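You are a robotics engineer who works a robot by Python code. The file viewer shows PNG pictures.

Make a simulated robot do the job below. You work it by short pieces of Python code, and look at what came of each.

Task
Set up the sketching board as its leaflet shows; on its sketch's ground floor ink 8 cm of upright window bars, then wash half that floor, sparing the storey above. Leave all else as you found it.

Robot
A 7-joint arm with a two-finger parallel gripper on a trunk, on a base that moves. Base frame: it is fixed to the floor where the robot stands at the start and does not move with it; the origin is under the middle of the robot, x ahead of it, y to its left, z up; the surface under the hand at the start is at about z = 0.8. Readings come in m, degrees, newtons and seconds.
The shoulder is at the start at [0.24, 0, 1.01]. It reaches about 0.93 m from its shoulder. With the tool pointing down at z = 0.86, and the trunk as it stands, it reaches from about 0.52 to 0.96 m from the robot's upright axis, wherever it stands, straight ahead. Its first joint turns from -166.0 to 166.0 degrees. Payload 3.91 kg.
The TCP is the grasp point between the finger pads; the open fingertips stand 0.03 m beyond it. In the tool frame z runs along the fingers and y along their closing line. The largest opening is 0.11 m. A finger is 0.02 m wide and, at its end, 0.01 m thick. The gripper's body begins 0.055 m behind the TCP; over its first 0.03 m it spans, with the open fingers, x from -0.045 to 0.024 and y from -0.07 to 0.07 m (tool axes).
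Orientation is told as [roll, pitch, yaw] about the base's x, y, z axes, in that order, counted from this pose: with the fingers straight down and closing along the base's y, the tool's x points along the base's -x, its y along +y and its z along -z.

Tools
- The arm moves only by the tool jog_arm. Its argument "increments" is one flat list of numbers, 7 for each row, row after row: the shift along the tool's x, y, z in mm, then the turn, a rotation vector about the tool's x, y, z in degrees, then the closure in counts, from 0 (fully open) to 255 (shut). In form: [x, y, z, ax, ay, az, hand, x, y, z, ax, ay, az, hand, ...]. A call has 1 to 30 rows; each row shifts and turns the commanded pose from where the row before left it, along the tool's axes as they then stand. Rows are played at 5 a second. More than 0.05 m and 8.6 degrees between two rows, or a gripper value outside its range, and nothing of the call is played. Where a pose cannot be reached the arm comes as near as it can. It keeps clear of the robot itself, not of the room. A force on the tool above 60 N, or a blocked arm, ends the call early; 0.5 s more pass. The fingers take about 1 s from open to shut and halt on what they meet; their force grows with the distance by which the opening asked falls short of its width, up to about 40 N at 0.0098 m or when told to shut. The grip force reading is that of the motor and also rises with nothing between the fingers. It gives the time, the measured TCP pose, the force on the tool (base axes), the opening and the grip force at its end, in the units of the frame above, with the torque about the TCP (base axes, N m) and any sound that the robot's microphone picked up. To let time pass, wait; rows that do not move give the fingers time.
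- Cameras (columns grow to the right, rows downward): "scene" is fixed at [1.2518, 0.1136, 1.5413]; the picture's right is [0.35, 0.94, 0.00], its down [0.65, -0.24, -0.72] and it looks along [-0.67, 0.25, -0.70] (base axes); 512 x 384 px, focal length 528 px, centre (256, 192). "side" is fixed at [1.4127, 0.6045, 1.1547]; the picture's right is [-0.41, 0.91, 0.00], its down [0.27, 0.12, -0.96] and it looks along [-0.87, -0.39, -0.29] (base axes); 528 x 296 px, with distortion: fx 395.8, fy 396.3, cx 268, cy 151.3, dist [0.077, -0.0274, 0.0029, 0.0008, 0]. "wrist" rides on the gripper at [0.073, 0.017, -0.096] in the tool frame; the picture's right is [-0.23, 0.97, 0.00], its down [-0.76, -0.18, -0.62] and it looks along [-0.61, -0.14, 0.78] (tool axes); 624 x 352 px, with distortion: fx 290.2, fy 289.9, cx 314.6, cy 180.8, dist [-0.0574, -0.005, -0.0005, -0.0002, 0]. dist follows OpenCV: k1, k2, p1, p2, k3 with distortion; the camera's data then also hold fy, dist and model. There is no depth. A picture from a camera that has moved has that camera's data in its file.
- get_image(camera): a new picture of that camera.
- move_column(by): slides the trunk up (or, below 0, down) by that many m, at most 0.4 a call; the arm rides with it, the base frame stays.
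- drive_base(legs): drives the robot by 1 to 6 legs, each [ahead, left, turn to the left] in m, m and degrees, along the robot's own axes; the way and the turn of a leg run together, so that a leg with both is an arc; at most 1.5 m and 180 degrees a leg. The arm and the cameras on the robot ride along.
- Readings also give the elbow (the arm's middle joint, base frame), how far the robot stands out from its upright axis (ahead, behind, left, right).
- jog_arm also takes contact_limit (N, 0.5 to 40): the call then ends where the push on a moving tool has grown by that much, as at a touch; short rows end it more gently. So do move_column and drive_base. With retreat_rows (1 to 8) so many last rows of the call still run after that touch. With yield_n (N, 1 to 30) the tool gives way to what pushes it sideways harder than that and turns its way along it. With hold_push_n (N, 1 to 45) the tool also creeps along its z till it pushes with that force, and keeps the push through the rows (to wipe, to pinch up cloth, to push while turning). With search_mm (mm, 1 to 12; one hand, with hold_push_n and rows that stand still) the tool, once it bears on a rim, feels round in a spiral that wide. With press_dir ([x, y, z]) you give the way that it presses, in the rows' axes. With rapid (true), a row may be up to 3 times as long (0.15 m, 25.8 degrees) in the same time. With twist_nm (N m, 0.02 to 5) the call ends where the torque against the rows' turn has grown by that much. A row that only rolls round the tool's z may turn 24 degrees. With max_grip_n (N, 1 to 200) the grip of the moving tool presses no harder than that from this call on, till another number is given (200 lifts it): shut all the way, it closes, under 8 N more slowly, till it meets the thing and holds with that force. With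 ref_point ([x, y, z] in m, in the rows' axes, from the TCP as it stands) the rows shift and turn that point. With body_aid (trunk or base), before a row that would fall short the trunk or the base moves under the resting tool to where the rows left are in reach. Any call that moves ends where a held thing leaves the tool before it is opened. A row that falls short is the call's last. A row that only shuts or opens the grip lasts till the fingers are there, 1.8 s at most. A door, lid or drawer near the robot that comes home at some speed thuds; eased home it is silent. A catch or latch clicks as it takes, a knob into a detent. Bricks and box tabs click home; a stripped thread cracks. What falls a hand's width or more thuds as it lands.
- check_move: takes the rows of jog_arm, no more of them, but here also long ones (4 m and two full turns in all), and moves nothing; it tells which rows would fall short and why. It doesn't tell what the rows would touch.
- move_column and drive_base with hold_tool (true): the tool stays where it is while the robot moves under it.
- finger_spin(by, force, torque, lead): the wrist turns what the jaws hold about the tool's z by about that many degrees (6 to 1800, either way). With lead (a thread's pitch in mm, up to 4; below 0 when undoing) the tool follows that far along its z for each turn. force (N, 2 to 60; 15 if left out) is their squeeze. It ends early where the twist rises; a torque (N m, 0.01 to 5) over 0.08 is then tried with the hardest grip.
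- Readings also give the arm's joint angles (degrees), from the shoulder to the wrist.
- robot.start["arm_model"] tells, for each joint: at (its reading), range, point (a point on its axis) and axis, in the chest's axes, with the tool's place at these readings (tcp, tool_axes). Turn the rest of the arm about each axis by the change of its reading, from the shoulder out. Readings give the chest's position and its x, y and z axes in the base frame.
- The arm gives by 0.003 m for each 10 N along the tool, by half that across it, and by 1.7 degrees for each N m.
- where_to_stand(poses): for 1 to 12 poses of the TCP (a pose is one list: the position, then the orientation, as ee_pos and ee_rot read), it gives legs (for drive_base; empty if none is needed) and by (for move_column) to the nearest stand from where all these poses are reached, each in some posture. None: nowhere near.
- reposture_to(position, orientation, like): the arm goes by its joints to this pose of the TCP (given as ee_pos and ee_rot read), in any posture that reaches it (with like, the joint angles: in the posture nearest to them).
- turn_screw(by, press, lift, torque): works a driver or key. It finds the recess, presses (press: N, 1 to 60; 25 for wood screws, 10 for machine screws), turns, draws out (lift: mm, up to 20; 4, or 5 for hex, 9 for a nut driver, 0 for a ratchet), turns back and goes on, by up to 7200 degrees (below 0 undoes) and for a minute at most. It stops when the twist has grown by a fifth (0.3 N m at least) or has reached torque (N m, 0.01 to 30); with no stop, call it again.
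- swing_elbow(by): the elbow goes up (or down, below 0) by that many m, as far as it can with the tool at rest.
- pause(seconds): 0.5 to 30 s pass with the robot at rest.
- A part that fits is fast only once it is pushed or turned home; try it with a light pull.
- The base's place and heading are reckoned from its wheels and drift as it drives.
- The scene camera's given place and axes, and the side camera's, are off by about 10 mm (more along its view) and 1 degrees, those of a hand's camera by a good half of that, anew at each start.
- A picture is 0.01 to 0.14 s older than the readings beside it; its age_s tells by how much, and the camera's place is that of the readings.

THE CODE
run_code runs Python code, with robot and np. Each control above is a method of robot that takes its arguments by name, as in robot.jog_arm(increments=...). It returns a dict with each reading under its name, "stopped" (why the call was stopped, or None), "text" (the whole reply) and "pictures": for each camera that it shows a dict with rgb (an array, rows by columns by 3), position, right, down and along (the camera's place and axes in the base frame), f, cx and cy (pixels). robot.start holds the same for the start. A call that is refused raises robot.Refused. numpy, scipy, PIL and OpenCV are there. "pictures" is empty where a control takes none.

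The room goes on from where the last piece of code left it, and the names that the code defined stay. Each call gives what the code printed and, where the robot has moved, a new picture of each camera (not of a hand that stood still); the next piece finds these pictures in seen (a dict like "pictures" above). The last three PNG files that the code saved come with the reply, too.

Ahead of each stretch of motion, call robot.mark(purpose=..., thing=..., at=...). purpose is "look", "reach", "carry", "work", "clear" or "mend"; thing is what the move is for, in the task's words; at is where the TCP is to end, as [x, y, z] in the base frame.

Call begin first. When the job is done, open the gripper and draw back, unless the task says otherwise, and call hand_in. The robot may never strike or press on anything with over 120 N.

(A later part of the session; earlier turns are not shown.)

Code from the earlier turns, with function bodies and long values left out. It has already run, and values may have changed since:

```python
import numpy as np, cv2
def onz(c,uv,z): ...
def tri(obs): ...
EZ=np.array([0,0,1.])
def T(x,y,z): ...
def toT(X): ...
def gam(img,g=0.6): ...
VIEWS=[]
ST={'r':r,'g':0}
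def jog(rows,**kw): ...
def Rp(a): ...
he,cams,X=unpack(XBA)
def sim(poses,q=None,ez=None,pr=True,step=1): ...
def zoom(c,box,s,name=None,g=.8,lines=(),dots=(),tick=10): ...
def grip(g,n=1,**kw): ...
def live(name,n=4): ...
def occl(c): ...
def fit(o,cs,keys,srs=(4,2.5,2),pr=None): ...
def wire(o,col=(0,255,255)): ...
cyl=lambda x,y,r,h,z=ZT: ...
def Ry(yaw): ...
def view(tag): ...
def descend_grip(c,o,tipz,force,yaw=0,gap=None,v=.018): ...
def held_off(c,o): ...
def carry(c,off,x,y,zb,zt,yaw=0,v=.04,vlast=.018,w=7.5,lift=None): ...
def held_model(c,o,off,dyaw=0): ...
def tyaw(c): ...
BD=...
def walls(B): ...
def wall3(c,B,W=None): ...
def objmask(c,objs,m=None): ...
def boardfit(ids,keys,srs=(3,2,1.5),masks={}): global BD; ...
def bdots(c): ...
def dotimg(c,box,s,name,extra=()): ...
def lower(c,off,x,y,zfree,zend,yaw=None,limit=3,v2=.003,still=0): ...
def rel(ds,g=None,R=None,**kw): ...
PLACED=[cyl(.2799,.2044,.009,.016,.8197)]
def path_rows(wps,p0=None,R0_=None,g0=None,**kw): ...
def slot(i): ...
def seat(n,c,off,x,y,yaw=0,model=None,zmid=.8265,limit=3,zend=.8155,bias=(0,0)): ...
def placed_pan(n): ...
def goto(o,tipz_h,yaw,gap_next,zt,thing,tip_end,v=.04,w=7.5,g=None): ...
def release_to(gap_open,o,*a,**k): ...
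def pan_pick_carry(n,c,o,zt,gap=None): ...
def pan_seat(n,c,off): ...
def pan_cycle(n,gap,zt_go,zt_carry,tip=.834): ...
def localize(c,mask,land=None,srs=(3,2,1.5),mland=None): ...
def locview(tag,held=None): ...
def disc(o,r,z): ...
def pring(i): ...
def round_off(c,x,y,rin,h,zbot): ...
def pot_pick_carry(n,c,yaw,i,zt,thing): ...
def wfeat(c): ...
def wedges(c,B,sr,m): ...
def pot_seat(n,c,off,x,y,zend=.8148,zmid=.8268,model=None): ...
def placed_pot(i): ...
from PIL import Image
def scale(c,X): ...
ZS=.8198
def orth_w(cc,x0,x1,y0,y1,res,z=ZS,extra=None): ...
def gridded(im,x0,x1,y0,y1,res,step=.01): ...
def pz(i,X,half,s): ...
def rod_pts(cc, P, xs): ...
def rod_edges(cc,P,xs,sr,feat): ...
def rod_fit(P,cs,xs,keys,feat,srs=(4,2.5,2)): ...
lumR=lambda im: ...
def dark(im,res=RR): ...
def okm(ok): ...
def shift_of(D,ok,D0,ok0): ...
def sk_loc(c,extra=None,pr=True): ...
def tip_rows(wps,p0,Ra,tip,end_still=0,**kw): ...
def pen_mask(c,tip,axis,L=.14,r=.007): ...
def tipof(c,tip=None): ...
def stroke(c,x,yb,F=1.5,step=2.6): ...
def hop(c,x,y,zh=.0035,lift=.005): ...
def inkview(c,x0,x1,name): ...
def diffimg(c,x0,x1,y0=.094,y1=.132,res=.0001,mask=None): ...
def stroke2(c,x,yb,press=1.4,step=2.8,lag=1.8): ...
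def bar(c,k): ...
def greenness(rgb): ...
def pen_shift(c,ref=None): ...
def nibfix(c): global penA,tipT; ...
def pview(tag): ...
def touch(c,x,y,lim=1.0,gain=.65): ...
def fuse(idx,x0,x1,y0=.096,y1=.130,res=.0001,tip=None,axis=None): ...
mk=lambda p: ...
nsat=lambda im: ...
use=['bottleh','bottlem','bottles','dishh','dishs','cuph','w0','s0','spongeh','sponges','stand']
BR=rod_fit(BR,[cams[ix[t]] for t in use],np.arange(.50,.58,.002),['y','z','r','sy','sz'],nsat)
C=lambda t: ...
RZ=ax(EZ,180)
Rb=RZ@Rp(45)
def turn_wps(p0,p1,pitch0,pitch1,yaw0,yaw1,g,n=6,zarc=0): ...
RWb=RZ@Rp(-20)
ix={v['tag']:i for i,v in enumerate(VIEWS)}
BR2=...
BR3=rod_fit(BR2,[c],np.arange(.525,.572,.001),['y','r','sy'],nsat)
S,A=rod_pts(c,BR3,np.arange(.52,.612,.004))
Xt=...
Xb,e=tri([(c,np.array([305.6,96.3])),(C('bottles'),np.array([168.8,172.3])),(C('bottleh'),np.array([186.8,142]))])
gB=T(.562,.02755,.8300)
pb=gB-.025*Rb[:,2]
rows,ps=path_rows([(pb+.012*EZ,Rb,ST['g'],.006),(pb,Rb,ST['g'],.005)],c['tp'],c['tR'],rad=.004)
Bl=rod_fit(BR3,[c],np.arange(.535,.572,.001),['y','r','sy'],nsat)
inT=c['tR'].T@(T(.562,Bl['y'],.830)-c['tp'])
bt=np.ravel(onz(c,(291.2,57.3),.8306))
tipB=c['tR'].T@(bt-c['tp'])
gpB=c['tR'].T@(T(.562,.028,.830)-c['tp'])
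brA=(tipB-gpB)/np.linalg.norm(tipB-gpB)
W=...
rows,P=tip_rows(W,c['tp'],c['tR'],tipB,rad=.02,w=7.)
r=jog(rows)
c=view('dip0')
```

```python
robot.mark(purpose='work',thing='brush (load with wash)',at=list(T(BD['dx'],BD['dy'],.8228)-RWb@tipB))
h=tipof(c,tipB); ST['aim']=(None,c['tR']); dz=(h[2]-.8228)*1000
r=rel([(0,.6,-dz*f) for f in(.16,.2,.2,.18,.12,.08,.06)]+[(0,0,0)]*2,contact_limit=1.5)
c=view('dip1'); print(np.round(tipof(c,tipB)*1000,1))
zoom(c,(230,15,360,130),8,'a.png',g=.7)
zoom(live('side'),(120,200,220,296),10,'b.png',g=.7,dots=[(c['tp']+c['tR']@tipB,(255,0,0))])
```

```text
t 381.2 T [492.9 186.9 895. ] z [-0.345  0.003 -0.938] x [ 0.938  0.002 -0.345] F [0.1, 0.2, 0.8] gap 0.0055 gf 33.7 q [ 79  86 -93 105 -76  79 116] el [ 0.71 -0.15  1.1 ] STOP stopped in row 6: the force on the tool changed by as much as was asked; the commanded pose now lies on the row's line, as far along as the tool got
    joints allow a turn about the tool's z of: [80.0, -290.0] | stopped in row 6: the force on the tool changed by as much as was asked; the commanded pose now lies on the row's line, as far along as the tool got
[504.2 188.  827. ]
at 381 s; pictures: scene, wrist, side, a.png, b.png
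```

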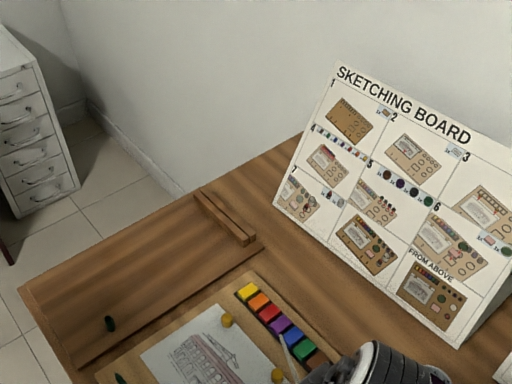

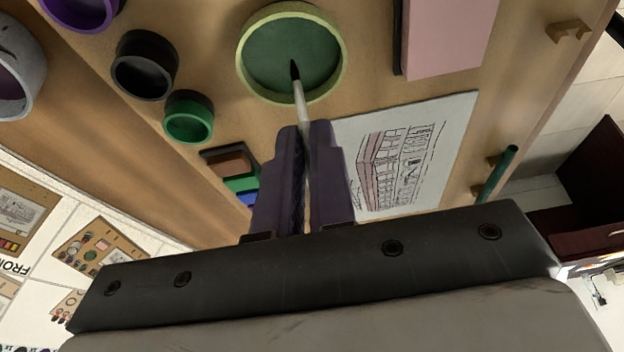

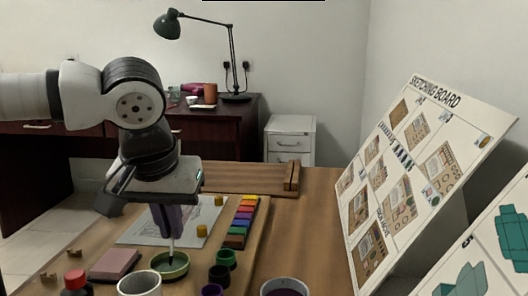

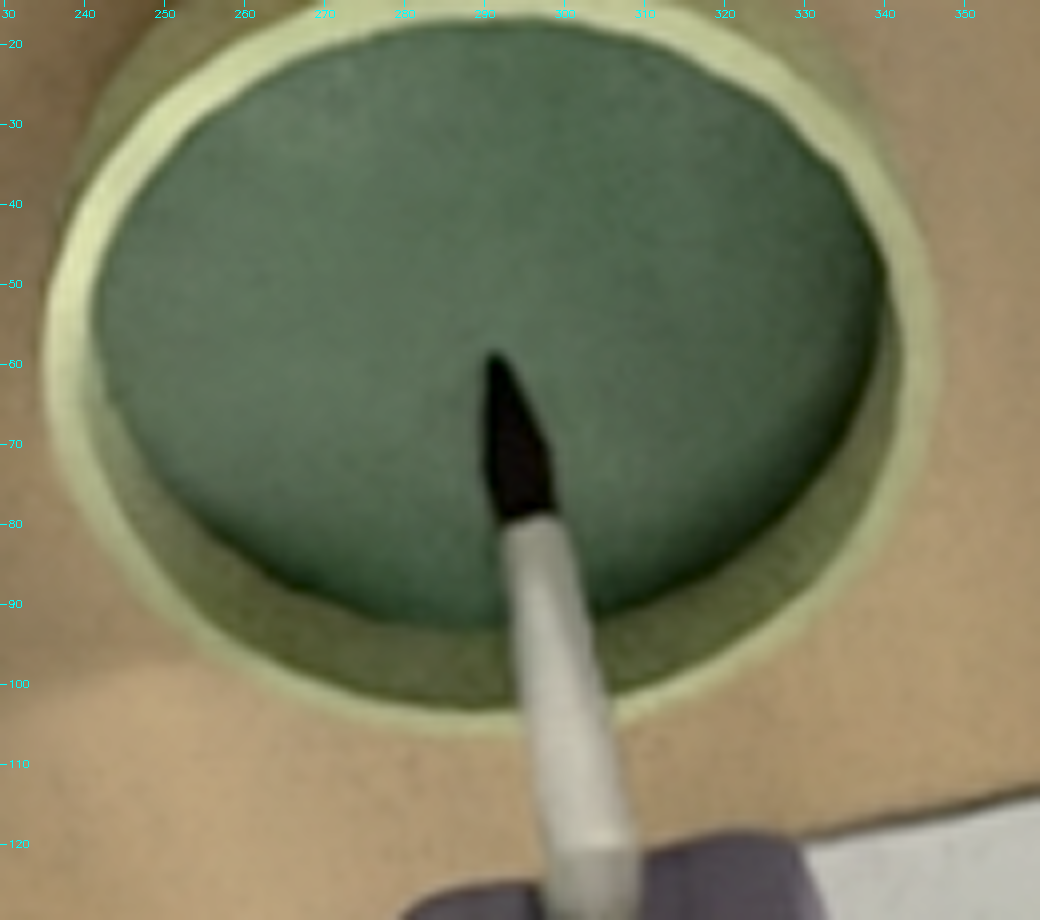

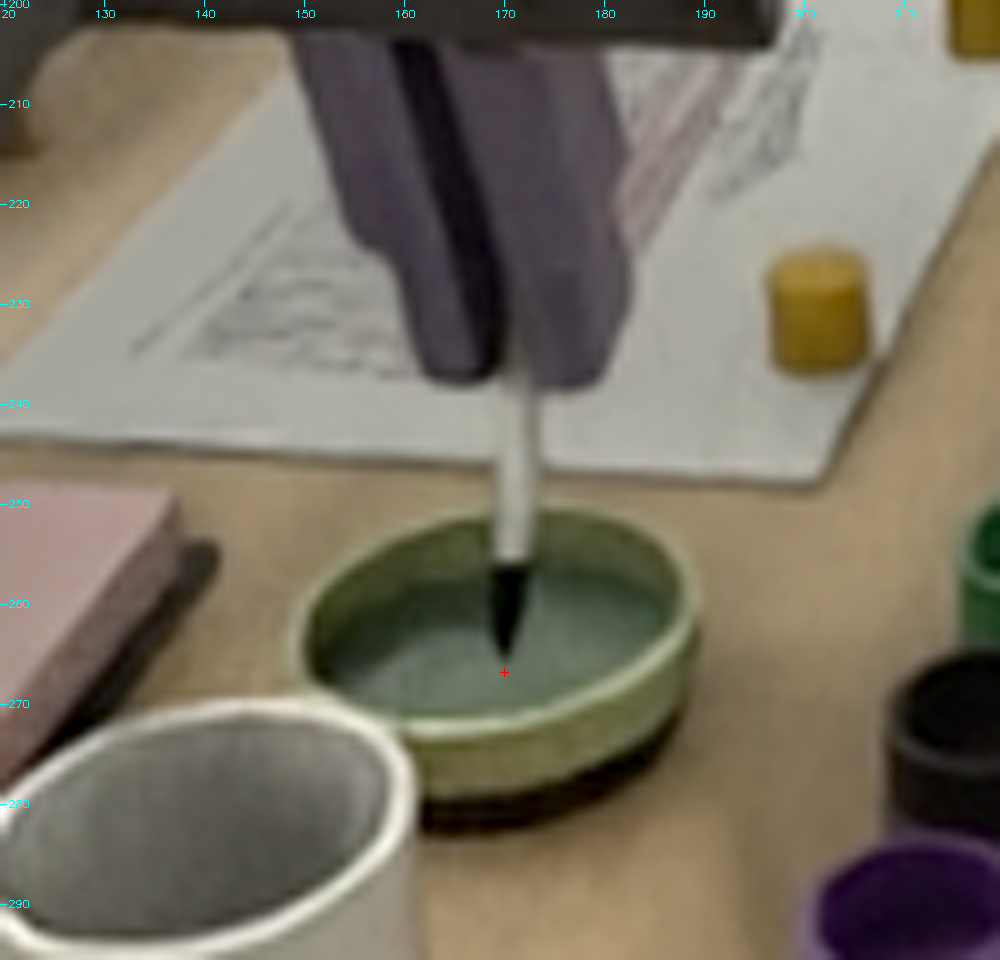

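```python
ix={v['tag']:i for i,v in enumerate(VIEWS)}
for t in('brg','dip0','dip1'):
    im=C(t)['rgb'].astype(float); print(t,np.round(im[68:77,293:297].mean((0,1)),1),'handle',np.round(im[90:105,297:301].mean((0,1)),1))
c2=view('dip1b'); print(np.round(c2['rgb'][68:77,293:297].astype(float).mean((0,1)),1))
Image.fromarray(np.hstack([zoom(C(t),(280,48,310,88),14,None,g=.45,tick=5) for t in('brg','dip0','dip1')])).save('a.png')
# leaflet close-ups, to see whether anything is drawn about the brush
s=live('scene',6); zoom(s,(270,150,512,350),6,'b.png',g=1.0,tick=50)
```

```text
brg [9.4 6.5 3.1] handle [175.3 169.5 151.1]
dip0 [5.4 4.1 2.7] handle [159.4 154.7 136.9]
dip1 [3.8 2.6 1.4] handle [153.9 151.8 134.2]
[3.6 2.4 1.4]
at 381 s; pictures: a.png, b.png
```

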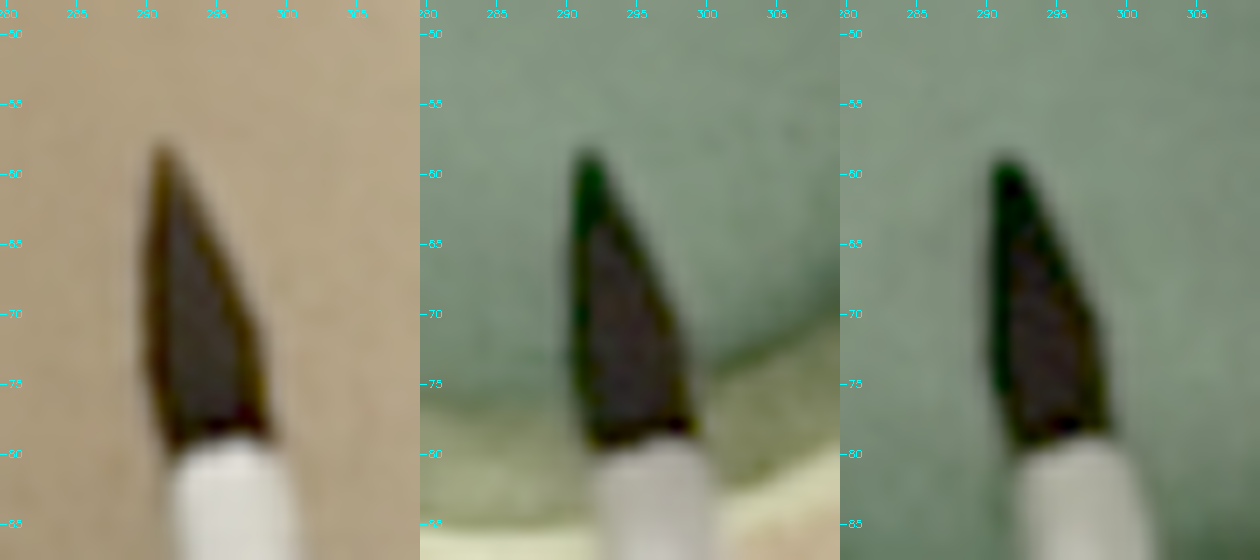

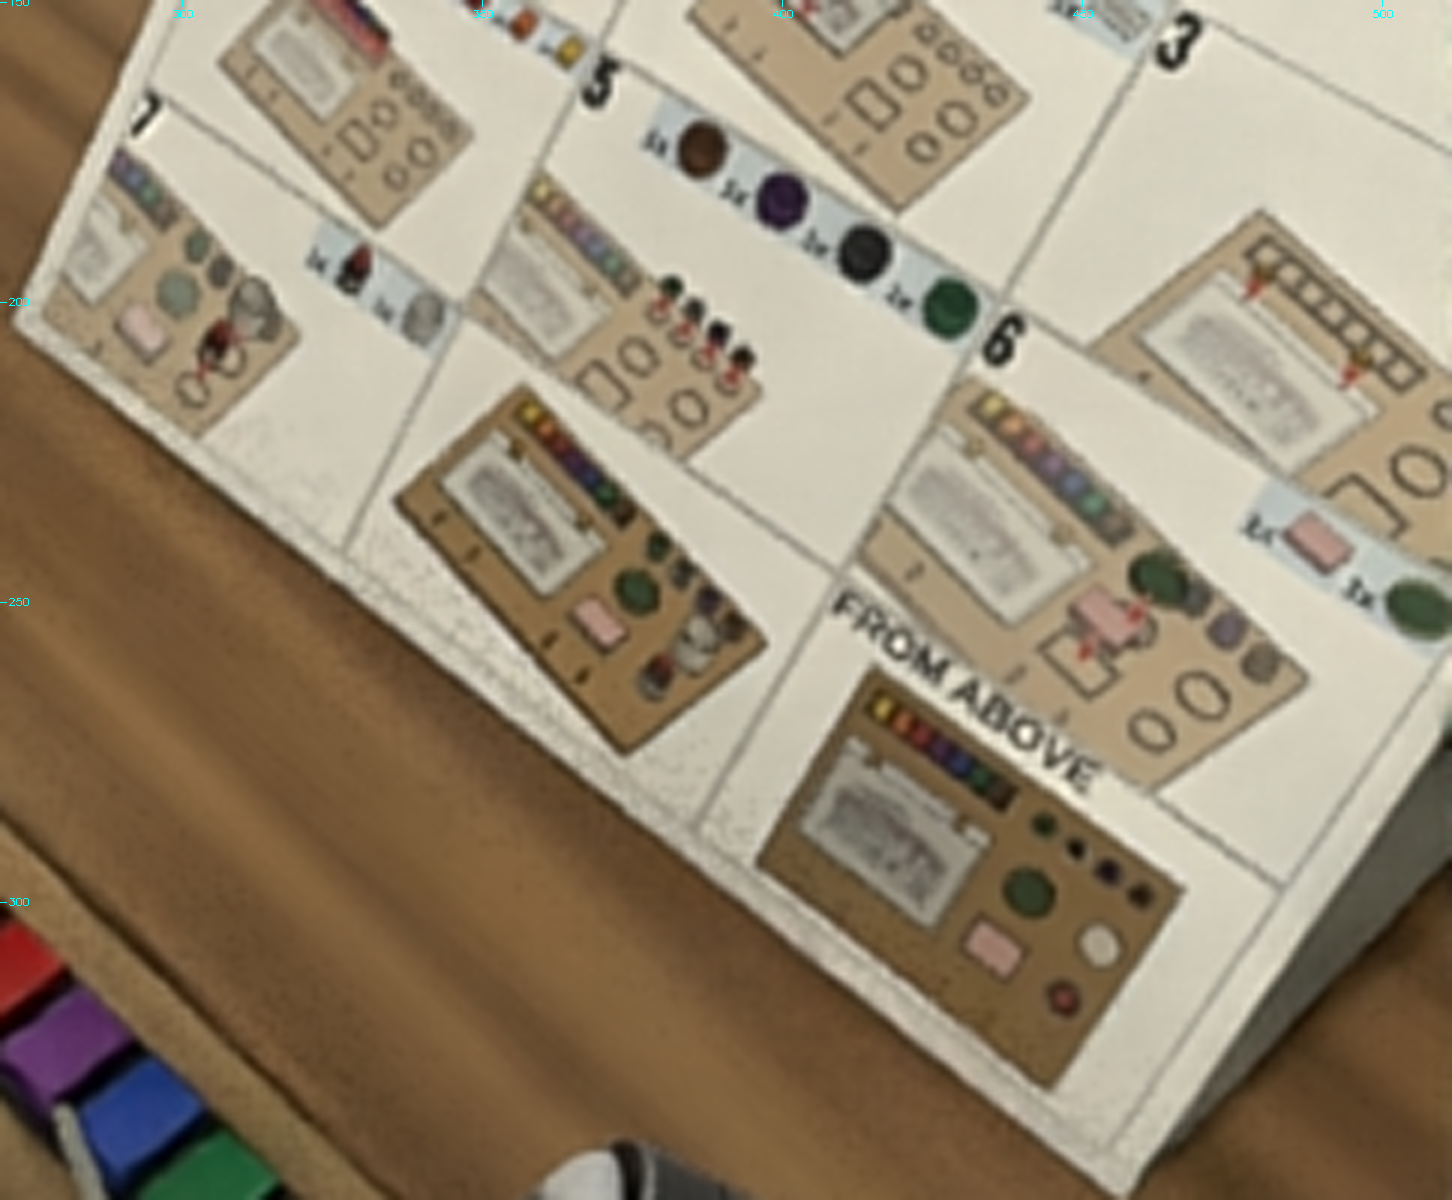

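```python
out=[]
for i,v in enumerate(VIEWS):
    cc=cams[i]; X=T(.52,.38,.83)
    if (X-cc['position'])@cc['along']<0.02: continue
    a,sx,sy=scale(cc,X); m=occl(cc)
    if 30<=a[0]<594 and 30<=a[1]<322 and not m[int(a[1]),int(a[0])]: out.append((round(sx*sy,2),v['tag'],np.round(a)))
print(sorted(out,key=lambda t:-t[0])[:14])
zoom(C('dishh'),(505,55,624,185),8,'a.png',g=.7)
s=live('scene',6); zoom(s,(395,350,465,384),16,'b.png',g=.8,tick=5)
s2=live('side',6); zoom(s2,(250,265,320,296),16,'c.png',g=.8,tick=5)
```

```text
[(np.float64(4.04), 'potKs', array([540.,  93.])), (np.float64(3.68), 'potKm', array([528.,  89.])), (np.float64(3.15), 'potKh', array([508.,  73.])), (np.float64(2.49), 'potGs', array([522., 163.])), (np.float64(2.33), 'potGm', array([510., 151.])), (np.float64(2.02), 'potGh', array([498., 141.])), (np.float64(1.29), 'pin2d', array([578., 234.])), (np.float64(0.58), 's2', array([579., 151.])), (np.float64(0.57), 'w2', array([565., 150.])), (np.float64(0.57), 'w2t', array([565., 153.])), (np.float64(0.57), 'w3', array([577., 150.])), (np.float64(0.56), 'w3t', array([576., 154.])), (np.float64(0.55), 's3', array([564., 158.])), (np.float64(0.53), 's4', array([571., 155.]))]
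at 381 s; pictures: a.png, b.png, c.png
```

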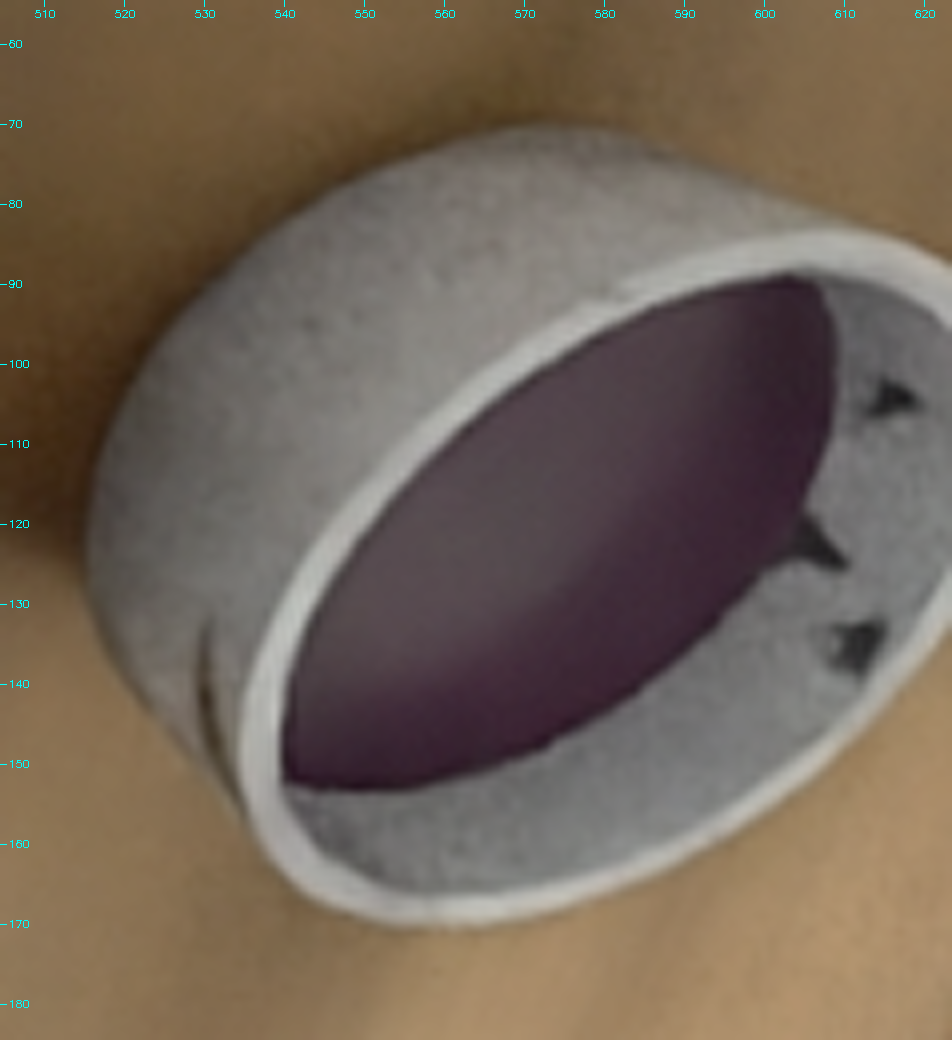

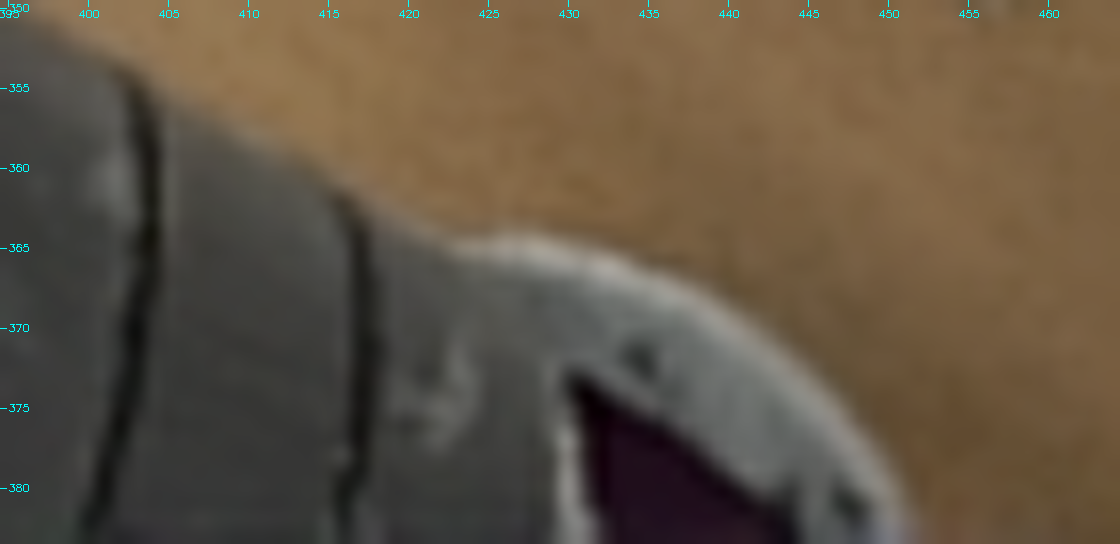

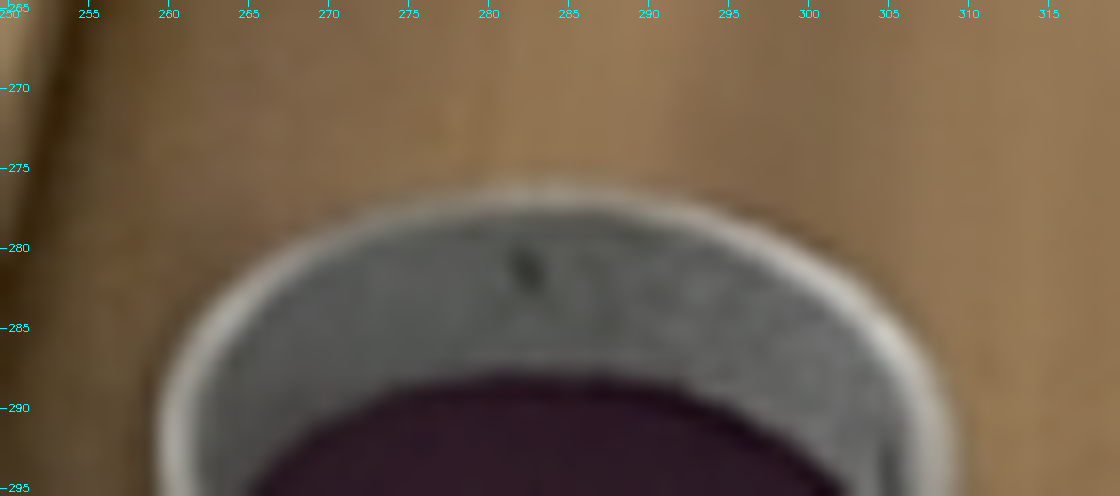

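```python
cs=[C(t) for t in('potKh','potKs','potGh','potGs','dishh')]
s2=live('side',4)
X,e=tri([(C('dishh'),np.array([585.,127.])),(s2,np.array([284.,291.]))]); print(np.round(toT(X)*1000,1),e)
x,y,z=toT(X)
rim=cyl(x,y,.0335,.00005,z)
for srs in((8,6,4),(3,2,1.5)): rim=fit(rim,cs+[s2],['x','y','z','r'],srs=srs,pr='rim')
best=[]
for z in np.arange(.812,.836,.002):
    q=fit(cyl(rim['x'],rim['y'],.030,.00005,z),cs+[s2],['z','r'],srs=(2,1.5)); best.append((round(q['rms'],2),q['n'],round(q['z']*1000,1),round(q['r']*1000,1)))
print(best)
L=[]
for z,col in((.818,(255,255,0)),(.822,(0,255,0)),(.826,(255,0,0))): L+=wire(cyl(rim['x'],rim['y'],.030,.00005,z),col)[:1]
zoom(C('potKs'),(460,15,624,180),6,'a.png',g=.7,lines=wire(rim)[:1]+L); zoom(s2,(250,265,320,296),16,'b.png',g=.8,tick=5,lines=wire(rim)[:1]+L)
W=[(T(BD['dx'],BD['dy'],.866),RWb,255,.015),(T(rim['x'],rim['y'],.868),RWb,255,.035),(T(rim['x'],rim['y'],.815),RWb,255,.01)]
rows,P=tip_rows(W,c['tp'],c['tR'],tipB,rad=.015); sim(P,step=3)
```

```text
[547.7 356.  833.1] [array([-0.5,  0.1]), array([ 0.2, -0.1])]
rim {'x': np.float64(551.1), 'y': np.float64(358.2), 'z': np.float64(833.7), 'r': np.float64(30.4), 'h': 0.1, 'rms': 0.56, 'n': 568}
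rim {'x': np.float64(551.2), 'y': np.float64(357.9), 'z': np.float64(833.7), 'r': np.float64(30.4), 'h': 0.1, 'rms': 0.31, 'n': 421}
[(0.19, 163, np.float64(812.8), np.float64(30.5)), (0.2, 225, np.float64(814.4), np.float64(30.2)), (0.28, 262, np.float64(815.9), np.float64(29.8)), (0.22, 136, np.float64(817.3), np.float64(30.1)), (0.15, 130, np.float64(818.8), np.float64(30.1)), (0.23, 88, np.float64(822.3), np.float64(30.0)), (0.18, 99, np.float64(823.8), np.float64(29.9)), (0.22, 143, np.float64(826.9), np.float64(30.0)), (0.2, 212, np.float64(829.0), np.float64(30.0)), (0.26, 291, np.float64(830.1), np.float64(30.4)), (0.24, 519, np.float64(832.0), np.float64(29.2)), (0.29, 409, np.float64(833.7), np.float64(30.4))]
0 [ 79  87 -92 105 -76  80 116] 0.0 el [ 0.7  -0.15  1.1 ] wr [0.56 0.19 1.1 ]
3 [ 75  89 -89  98 -73  83 114] 0.0 el [ 0.69 -0.12  1.12] wr [0.57 0.22 1.13]
6 [ 60  89 -88  70 -72  87 103] 0.0 el [ 0.64 -0.04  1.12] wr [0.6  0.32 1.13]
9 [ 52  88 -89  56 -72  88  96] 0.0 el [ 0.61 -0.    1.11] wr [0.61 0.36 1.11]
12 [ 52  86 -90  55 -73  86  95] 0.0 el [ 0.61 -0.    1.1 ] wr [0.61 0.36 1.08]
13 [ 52  85 -90  55 -74  85  94] 0.0 el [ 0.61 -0.    1.1 ] wr [0.61 0.36 1.08]
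at 381 s; pictures: a.png, b.png
```

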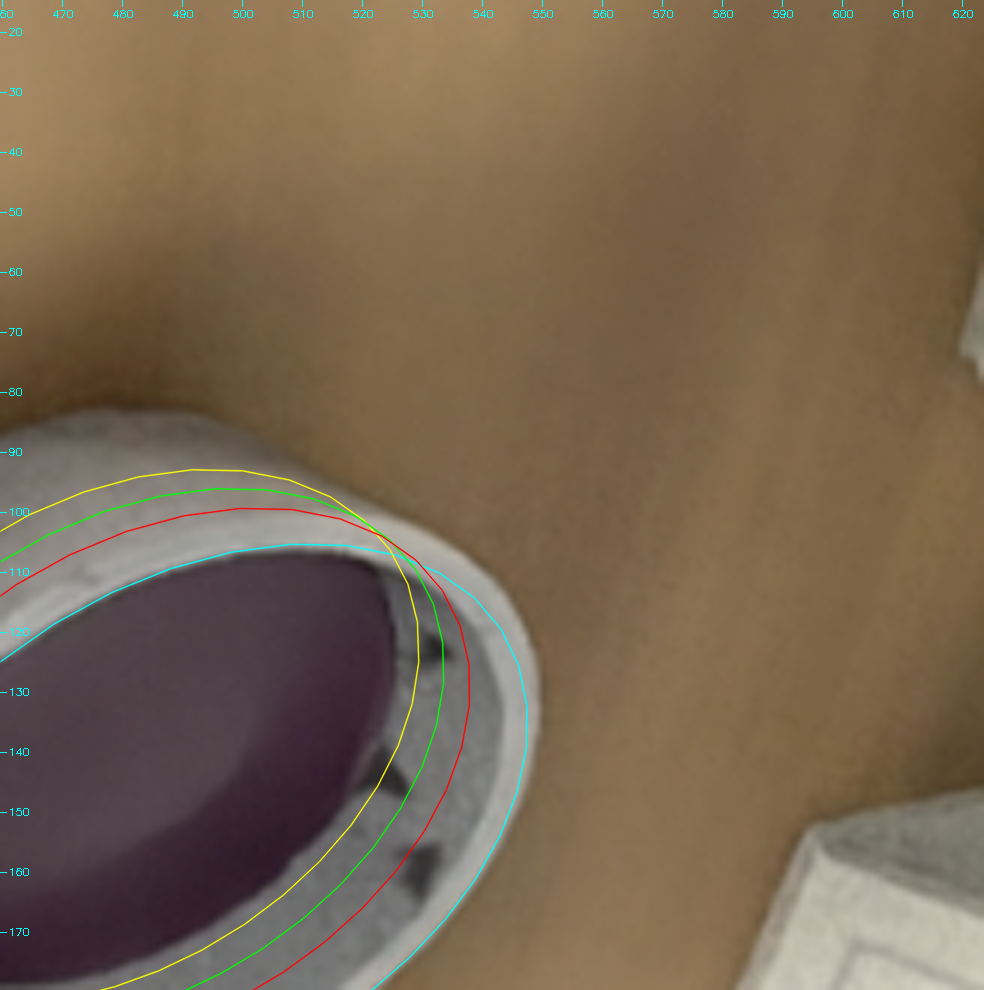

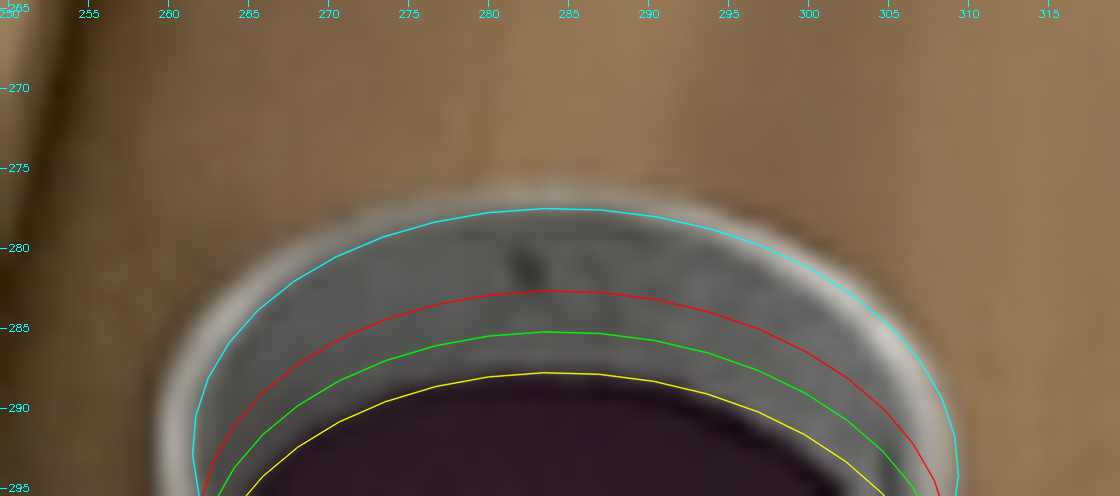

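```python
BW=(.5505,.357)
robot.mark(purpose='work',thing='brush (load with wash)',at=list(T(*BW,.809)-RWb@tipB))
h=c['tp']+c['tR']@tipB
W=[(h+.036*EZ,RWb,255,.016),(T(*BW,.862),RWb,255,.035),(T(*BW,.828),RWb,255,.012)]
rows,P=tip_rows(W,c['tp'],c['tR'],tipB,rad=.016); r=jog(rows)
c=view('bowl0'); h=tipof(c,tipB); print(np.round(h*1000,1)); ST['aim']=(None,c['tR']); dz=(h[2]-.809)*1000
a0=zoom(c,(220,0,370,130),5,None,g=.6)
r=rel([(0,0,-dz*f) for f in(.22,.25,.23,.18,.12)]+[(0,0,0)]*2,contact_limit=1.5)
c=view('bowl1'); print(np.round(tipof(c,tipB)*1000,1))
Image.fromarray(np.hstack([a0,zoom(c,(220,0,370,130),5,None,g=.6)])).save('a.png')
```

```text
t 384.0 T [540.3 356.2 895.9] z [-0.339 -0.002 -0.941] x [ 0.941  0.    -0.339] F [0.5, 1.1, 0.4] gap 0.0055 gf 33.5 q [ 52  87 -91  56 -72  86  95] el [ 0.61 -0.    1.11]  
    joints allow a turn about the tool's z of: [80.0, -260.0]
[551.5 357.9 827.4]
t 385.5 T [539.2 357.4 878.5] z [-0.339 -0.002 -0.941] x [ 0.941  0.    -0.339] F [-0.2, -0.2, -0.4] gap 0.0055 gf 33.8 q [ 52  86 -92  55 -73  85  94] el [ 0.61 -0.    1.1 ]  
    mean force: [-0.01, 0.07, -0.26] | joints allow a turn about the tool's z of: [80.0, -260.0]
[551.1 358.1 808.9]
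at 386 s; pictures: scene, wrist, side, a.png
```

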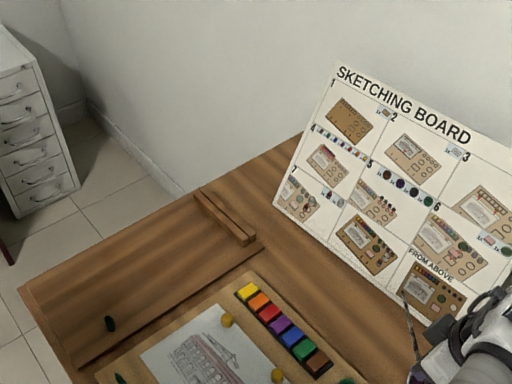

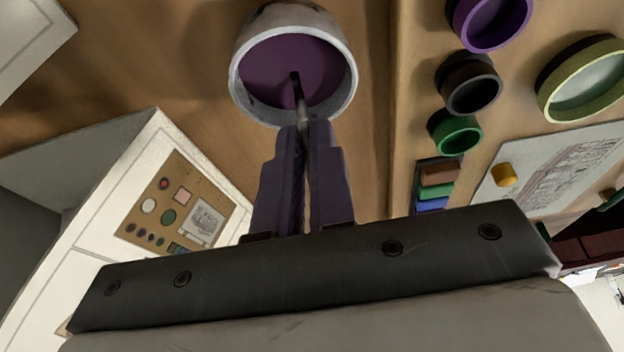

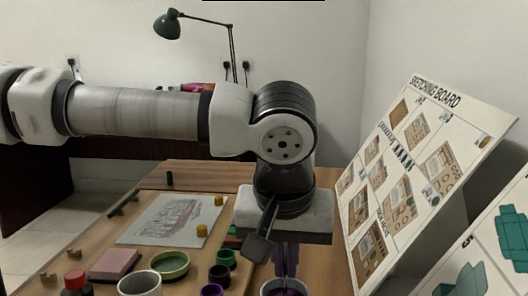

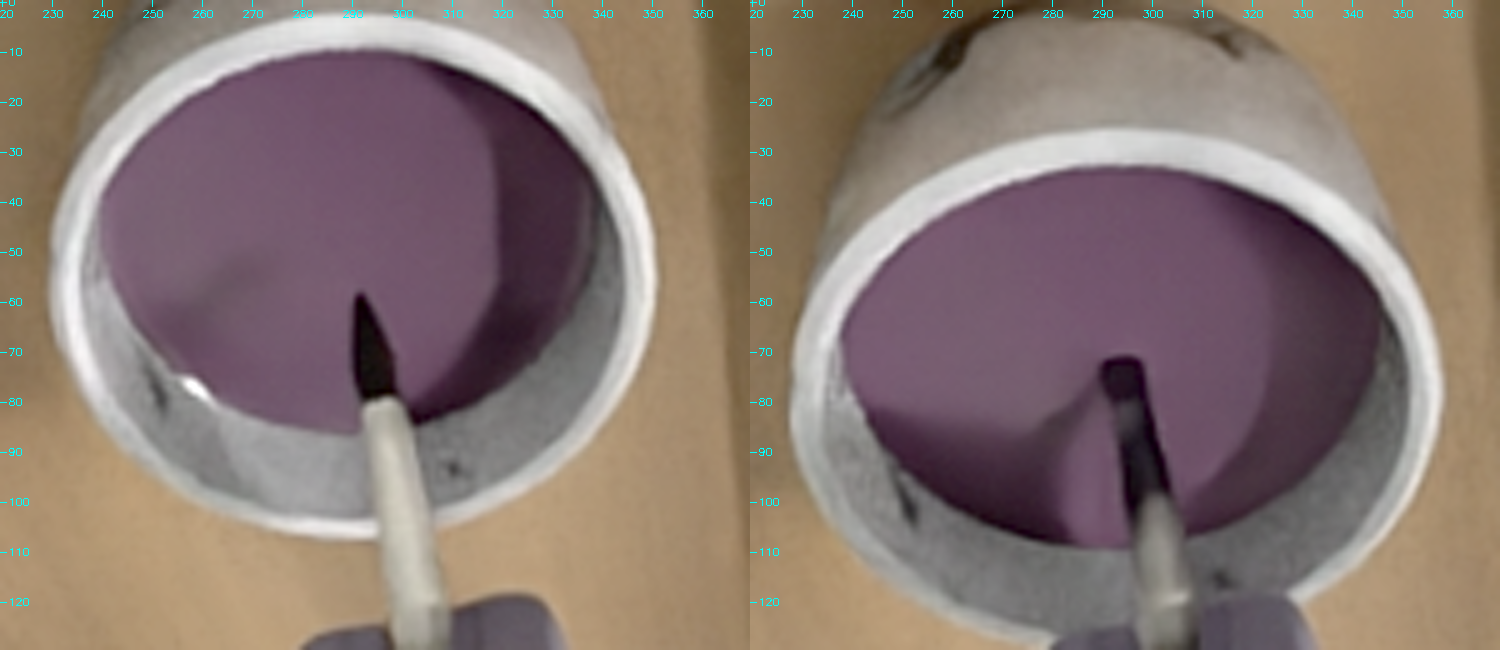

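```python
TOPX,TOPY=[.266,.30,.32,.34,.374,.40,.417],[.1274,.1262,.1260,.1248,.1241,.1196,.1167]
BOTX,BOTY=[.2665,.30,.34,.375,.40,.415],[.1065,.1047,.1020,.0996,.0986,.0978]
top=lambda x:np.interp(x,TOPX,TOPY); bot=lambda x:np.interp(x,BOTX,BOTY); mid=lambda x:(top(x)+bot(x))/2
def to_paper(c,x,y,zh=.007):
    robot.mark(purpose='carry',thing='brush',at=list(T(x,y,ZS+zh)-RWb@tipB))
    h=c['tp']+c['tR']@tipB; a=T(*toT(h)[:2],.858)
    W=[(a,RWb,255,.016),(T(.462,.135,.856),RWb,255,.035),(T(x+.002,y,.846),RWb,255,.025),(T(x,y,ZS+zh),RWb,255,.008)]
    rows,P=tip_rows(W,c['tp'],c['tR'],tipB,rad=.016); return jog(rows)
def bview(tag):
    c=view(tag); c=sk_loc(c,pen_mask(c,tipB,brA,L=.18,r=.0045)); cams[len(VIEWS)-1]=c; print('  tip',np.round(tipof(c,tipB)*1000,2)); return c
xs0=.409; r=to_paper(c,xs0,mid(xs0)-.0035); c=bview('b0')
Image.fromarray(gam(c['rgb'],.8)).resize((1560,880),Image.LANCZOS).save('a.png'); zoom(c,(265,35,325,95),14,'b.png',g=.7,tick=5,dots=[(c['tp']+c['tR']@tipB,(255,0,0))])
```

```text
t 389.1 T [397.7 104.7 897. ] z [-0.345 -0.005 -0.938] x [ 0.938 -0.002 -0.345] F [0.9, -0.6, 0.6] gap 0.0055 gf 33.5 q [ 82  88 -95 127 -80  73 135] el [ 0.71 -0.16  1.1 ]  
    joints allow a turn about the tool's z of: [40.0, -300.0]
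  sk 9323 [ 0.76 -0.03 -0.06  0.03  0.    0.03] ncc 0.9
  tip [410.01 104.92 827.63]
at 389 s; pictures: scene, wrist, side, a.png, b.png
```

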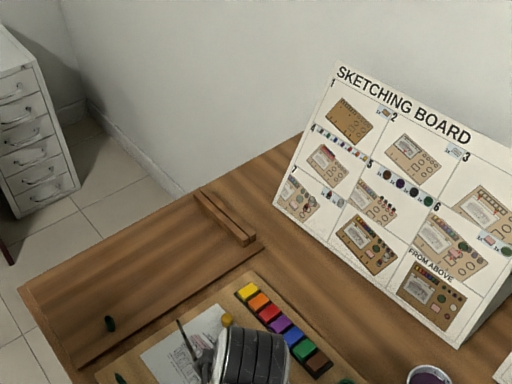

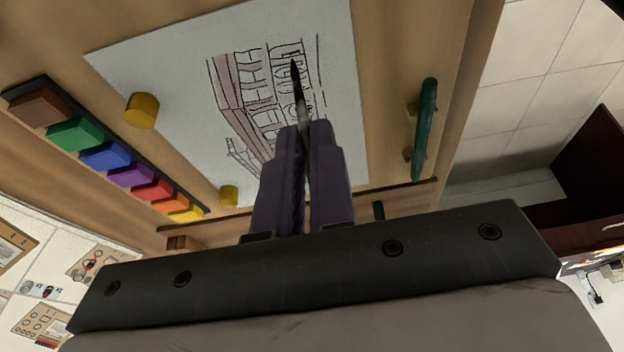

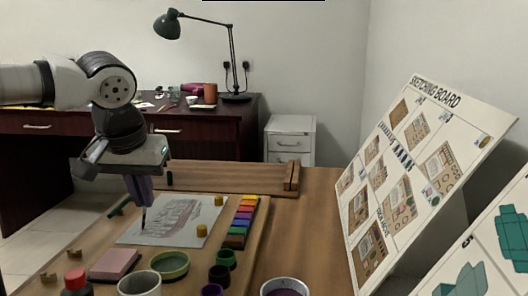

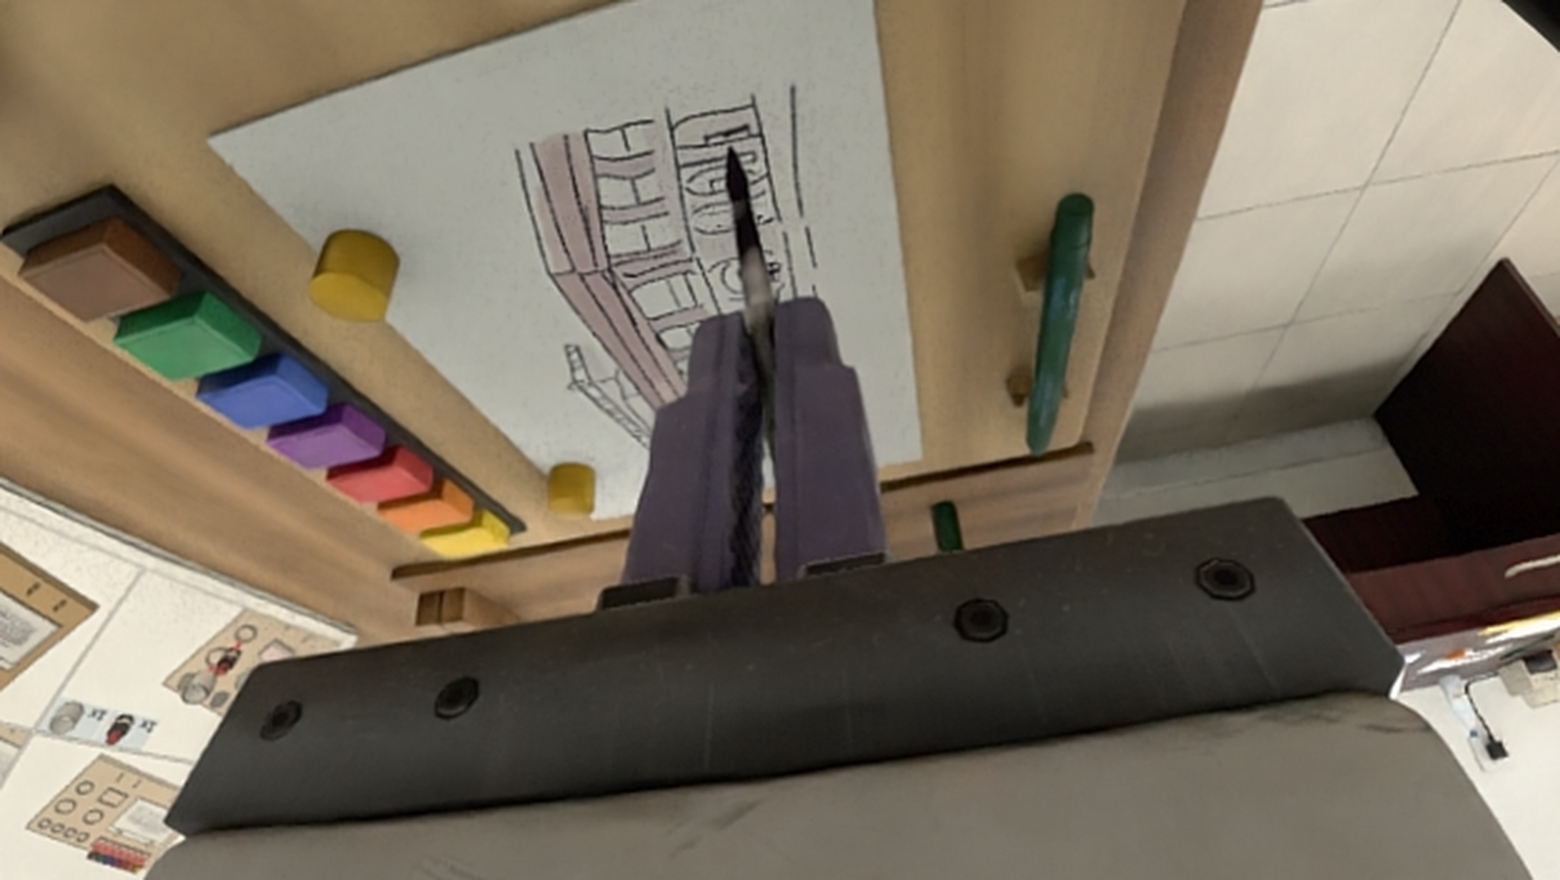

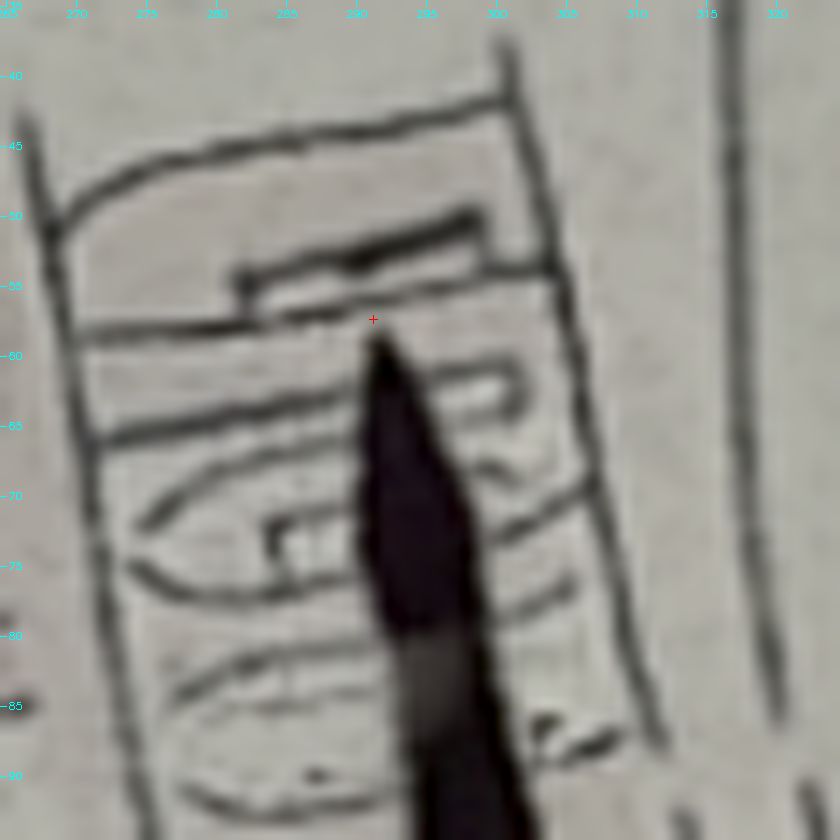

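```python
def btouch(c,x,y,lim=1.0,gain=.65,over=3.5):
    h=tipof(c,tipB); e=(np.array([x,y])-h[:2])*1000*gain; dz=max((h[2]-ZS)*1000-1.0,.6); ST['aim']=(None,c['tR'])
    fs=(.4,.38,.22) if dz>4 else (.55,.45)
    return rel([(e[0]*f,e[1]*f,-dz*f) for f in fs]+[(0,0,-.7)]*int(np.ceil((1+over)/.7)),contact_limit=lim)
def bstroke(c,x1,yf,press=0.,step=.006,still=2,**kw):
    h=tipof(c,tipB); n=int(np.ceil(abs(x1-h[0])/step)); X=np.linspace(h[0],x1,n+1); Y=yf(X); Y=Y+(h[1]-Y[0])*np.clip(1-np.abs(X-h[0])/.012,0,1); ST['aim']=(None,c['tR'])
    ds=[((X[i+1]-X[i])*1000,(Y[i+1]-Y[i])*1000,0) for i in range(n)]
    if press: ds=[(0,0,-press)]+ds
    return rel(ds+[(0,0,0)]*still,**kw)
def washview(c,x0,x1,name,res=.0001):
    im,ok,w=orth_w(c,x0,x1,.088,.138,res); Image.fromarray(gridded(im*1.3,x0,x1,.088,.138,res,.005 if res<.0001 else .01)).save(name)
f1=lambda x:mid(x)-.0035
robot.mark(purpose='work',thing='wash on the ground floor',at=list(T(.375,f1(.375),ZS)-RWb@tipB))
r=btouch(c,xs0,f1(xs0)); c=bview('b0t')
if r['stopped']:
    r=bstroke(c,.375,f1,press=.9); c=bview('b1')
washview(c,.35,.425,'a.png',.00006); zoom(c,(255,0,325,90),11,'b.png',g=.7,tick=5)
```

```text
t 391.1 T [397.3 103.1 887.9] z [-0.345 -0.003 -0.938] x [ 0.938 -0.002 -0.345] F [-0.5, -0.4, -0.1] gap 0.0055 gf 33.6 q [ 82  87 -96 127 -81  72 135] el [ 0.71 -0.16  1.1 ] STOP stopped in row 8: the force on the tool changed by as much as was asked; the commanded pose now lies on the row's line, as far along as the tool got
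    joints allow a turn about the tool's z of: [40.0, -300.0] | stopped in row 8: the force on the tool changed by as much as was asked; the commanded pose now lies on the row's line, as far along as the tool got
  sk 8697 [ 0.76  0.01  0.63  0.02 -0.07  0.03] ncc 0.9
  tip [409.24 104.04 819.79]
t 393.0 T [363.  107.2 886.4] z [-0.345 -0.003 -0.938] x [ 0.938 -0.002 -0.345] F [0.9, -0.9, -0.7] gap 0.0054 gf 33.7 q [ 78  87 -96 128 -83  71 140] el [ 0.7  -0.14  1.1 ]  
    mean force: [-0.05, -0.19, -0.34] | joints allow a turn about the tool's z of: [30.0, -310.0]
  sk 12484 [ 0.47  0.1   0.71  0.03 -0.02  0.08] ncc 0.88
  tip [375.01 108.07 818.5 ]
at 393 s; pictures: scene, wrist, side, a.png, b.png
```

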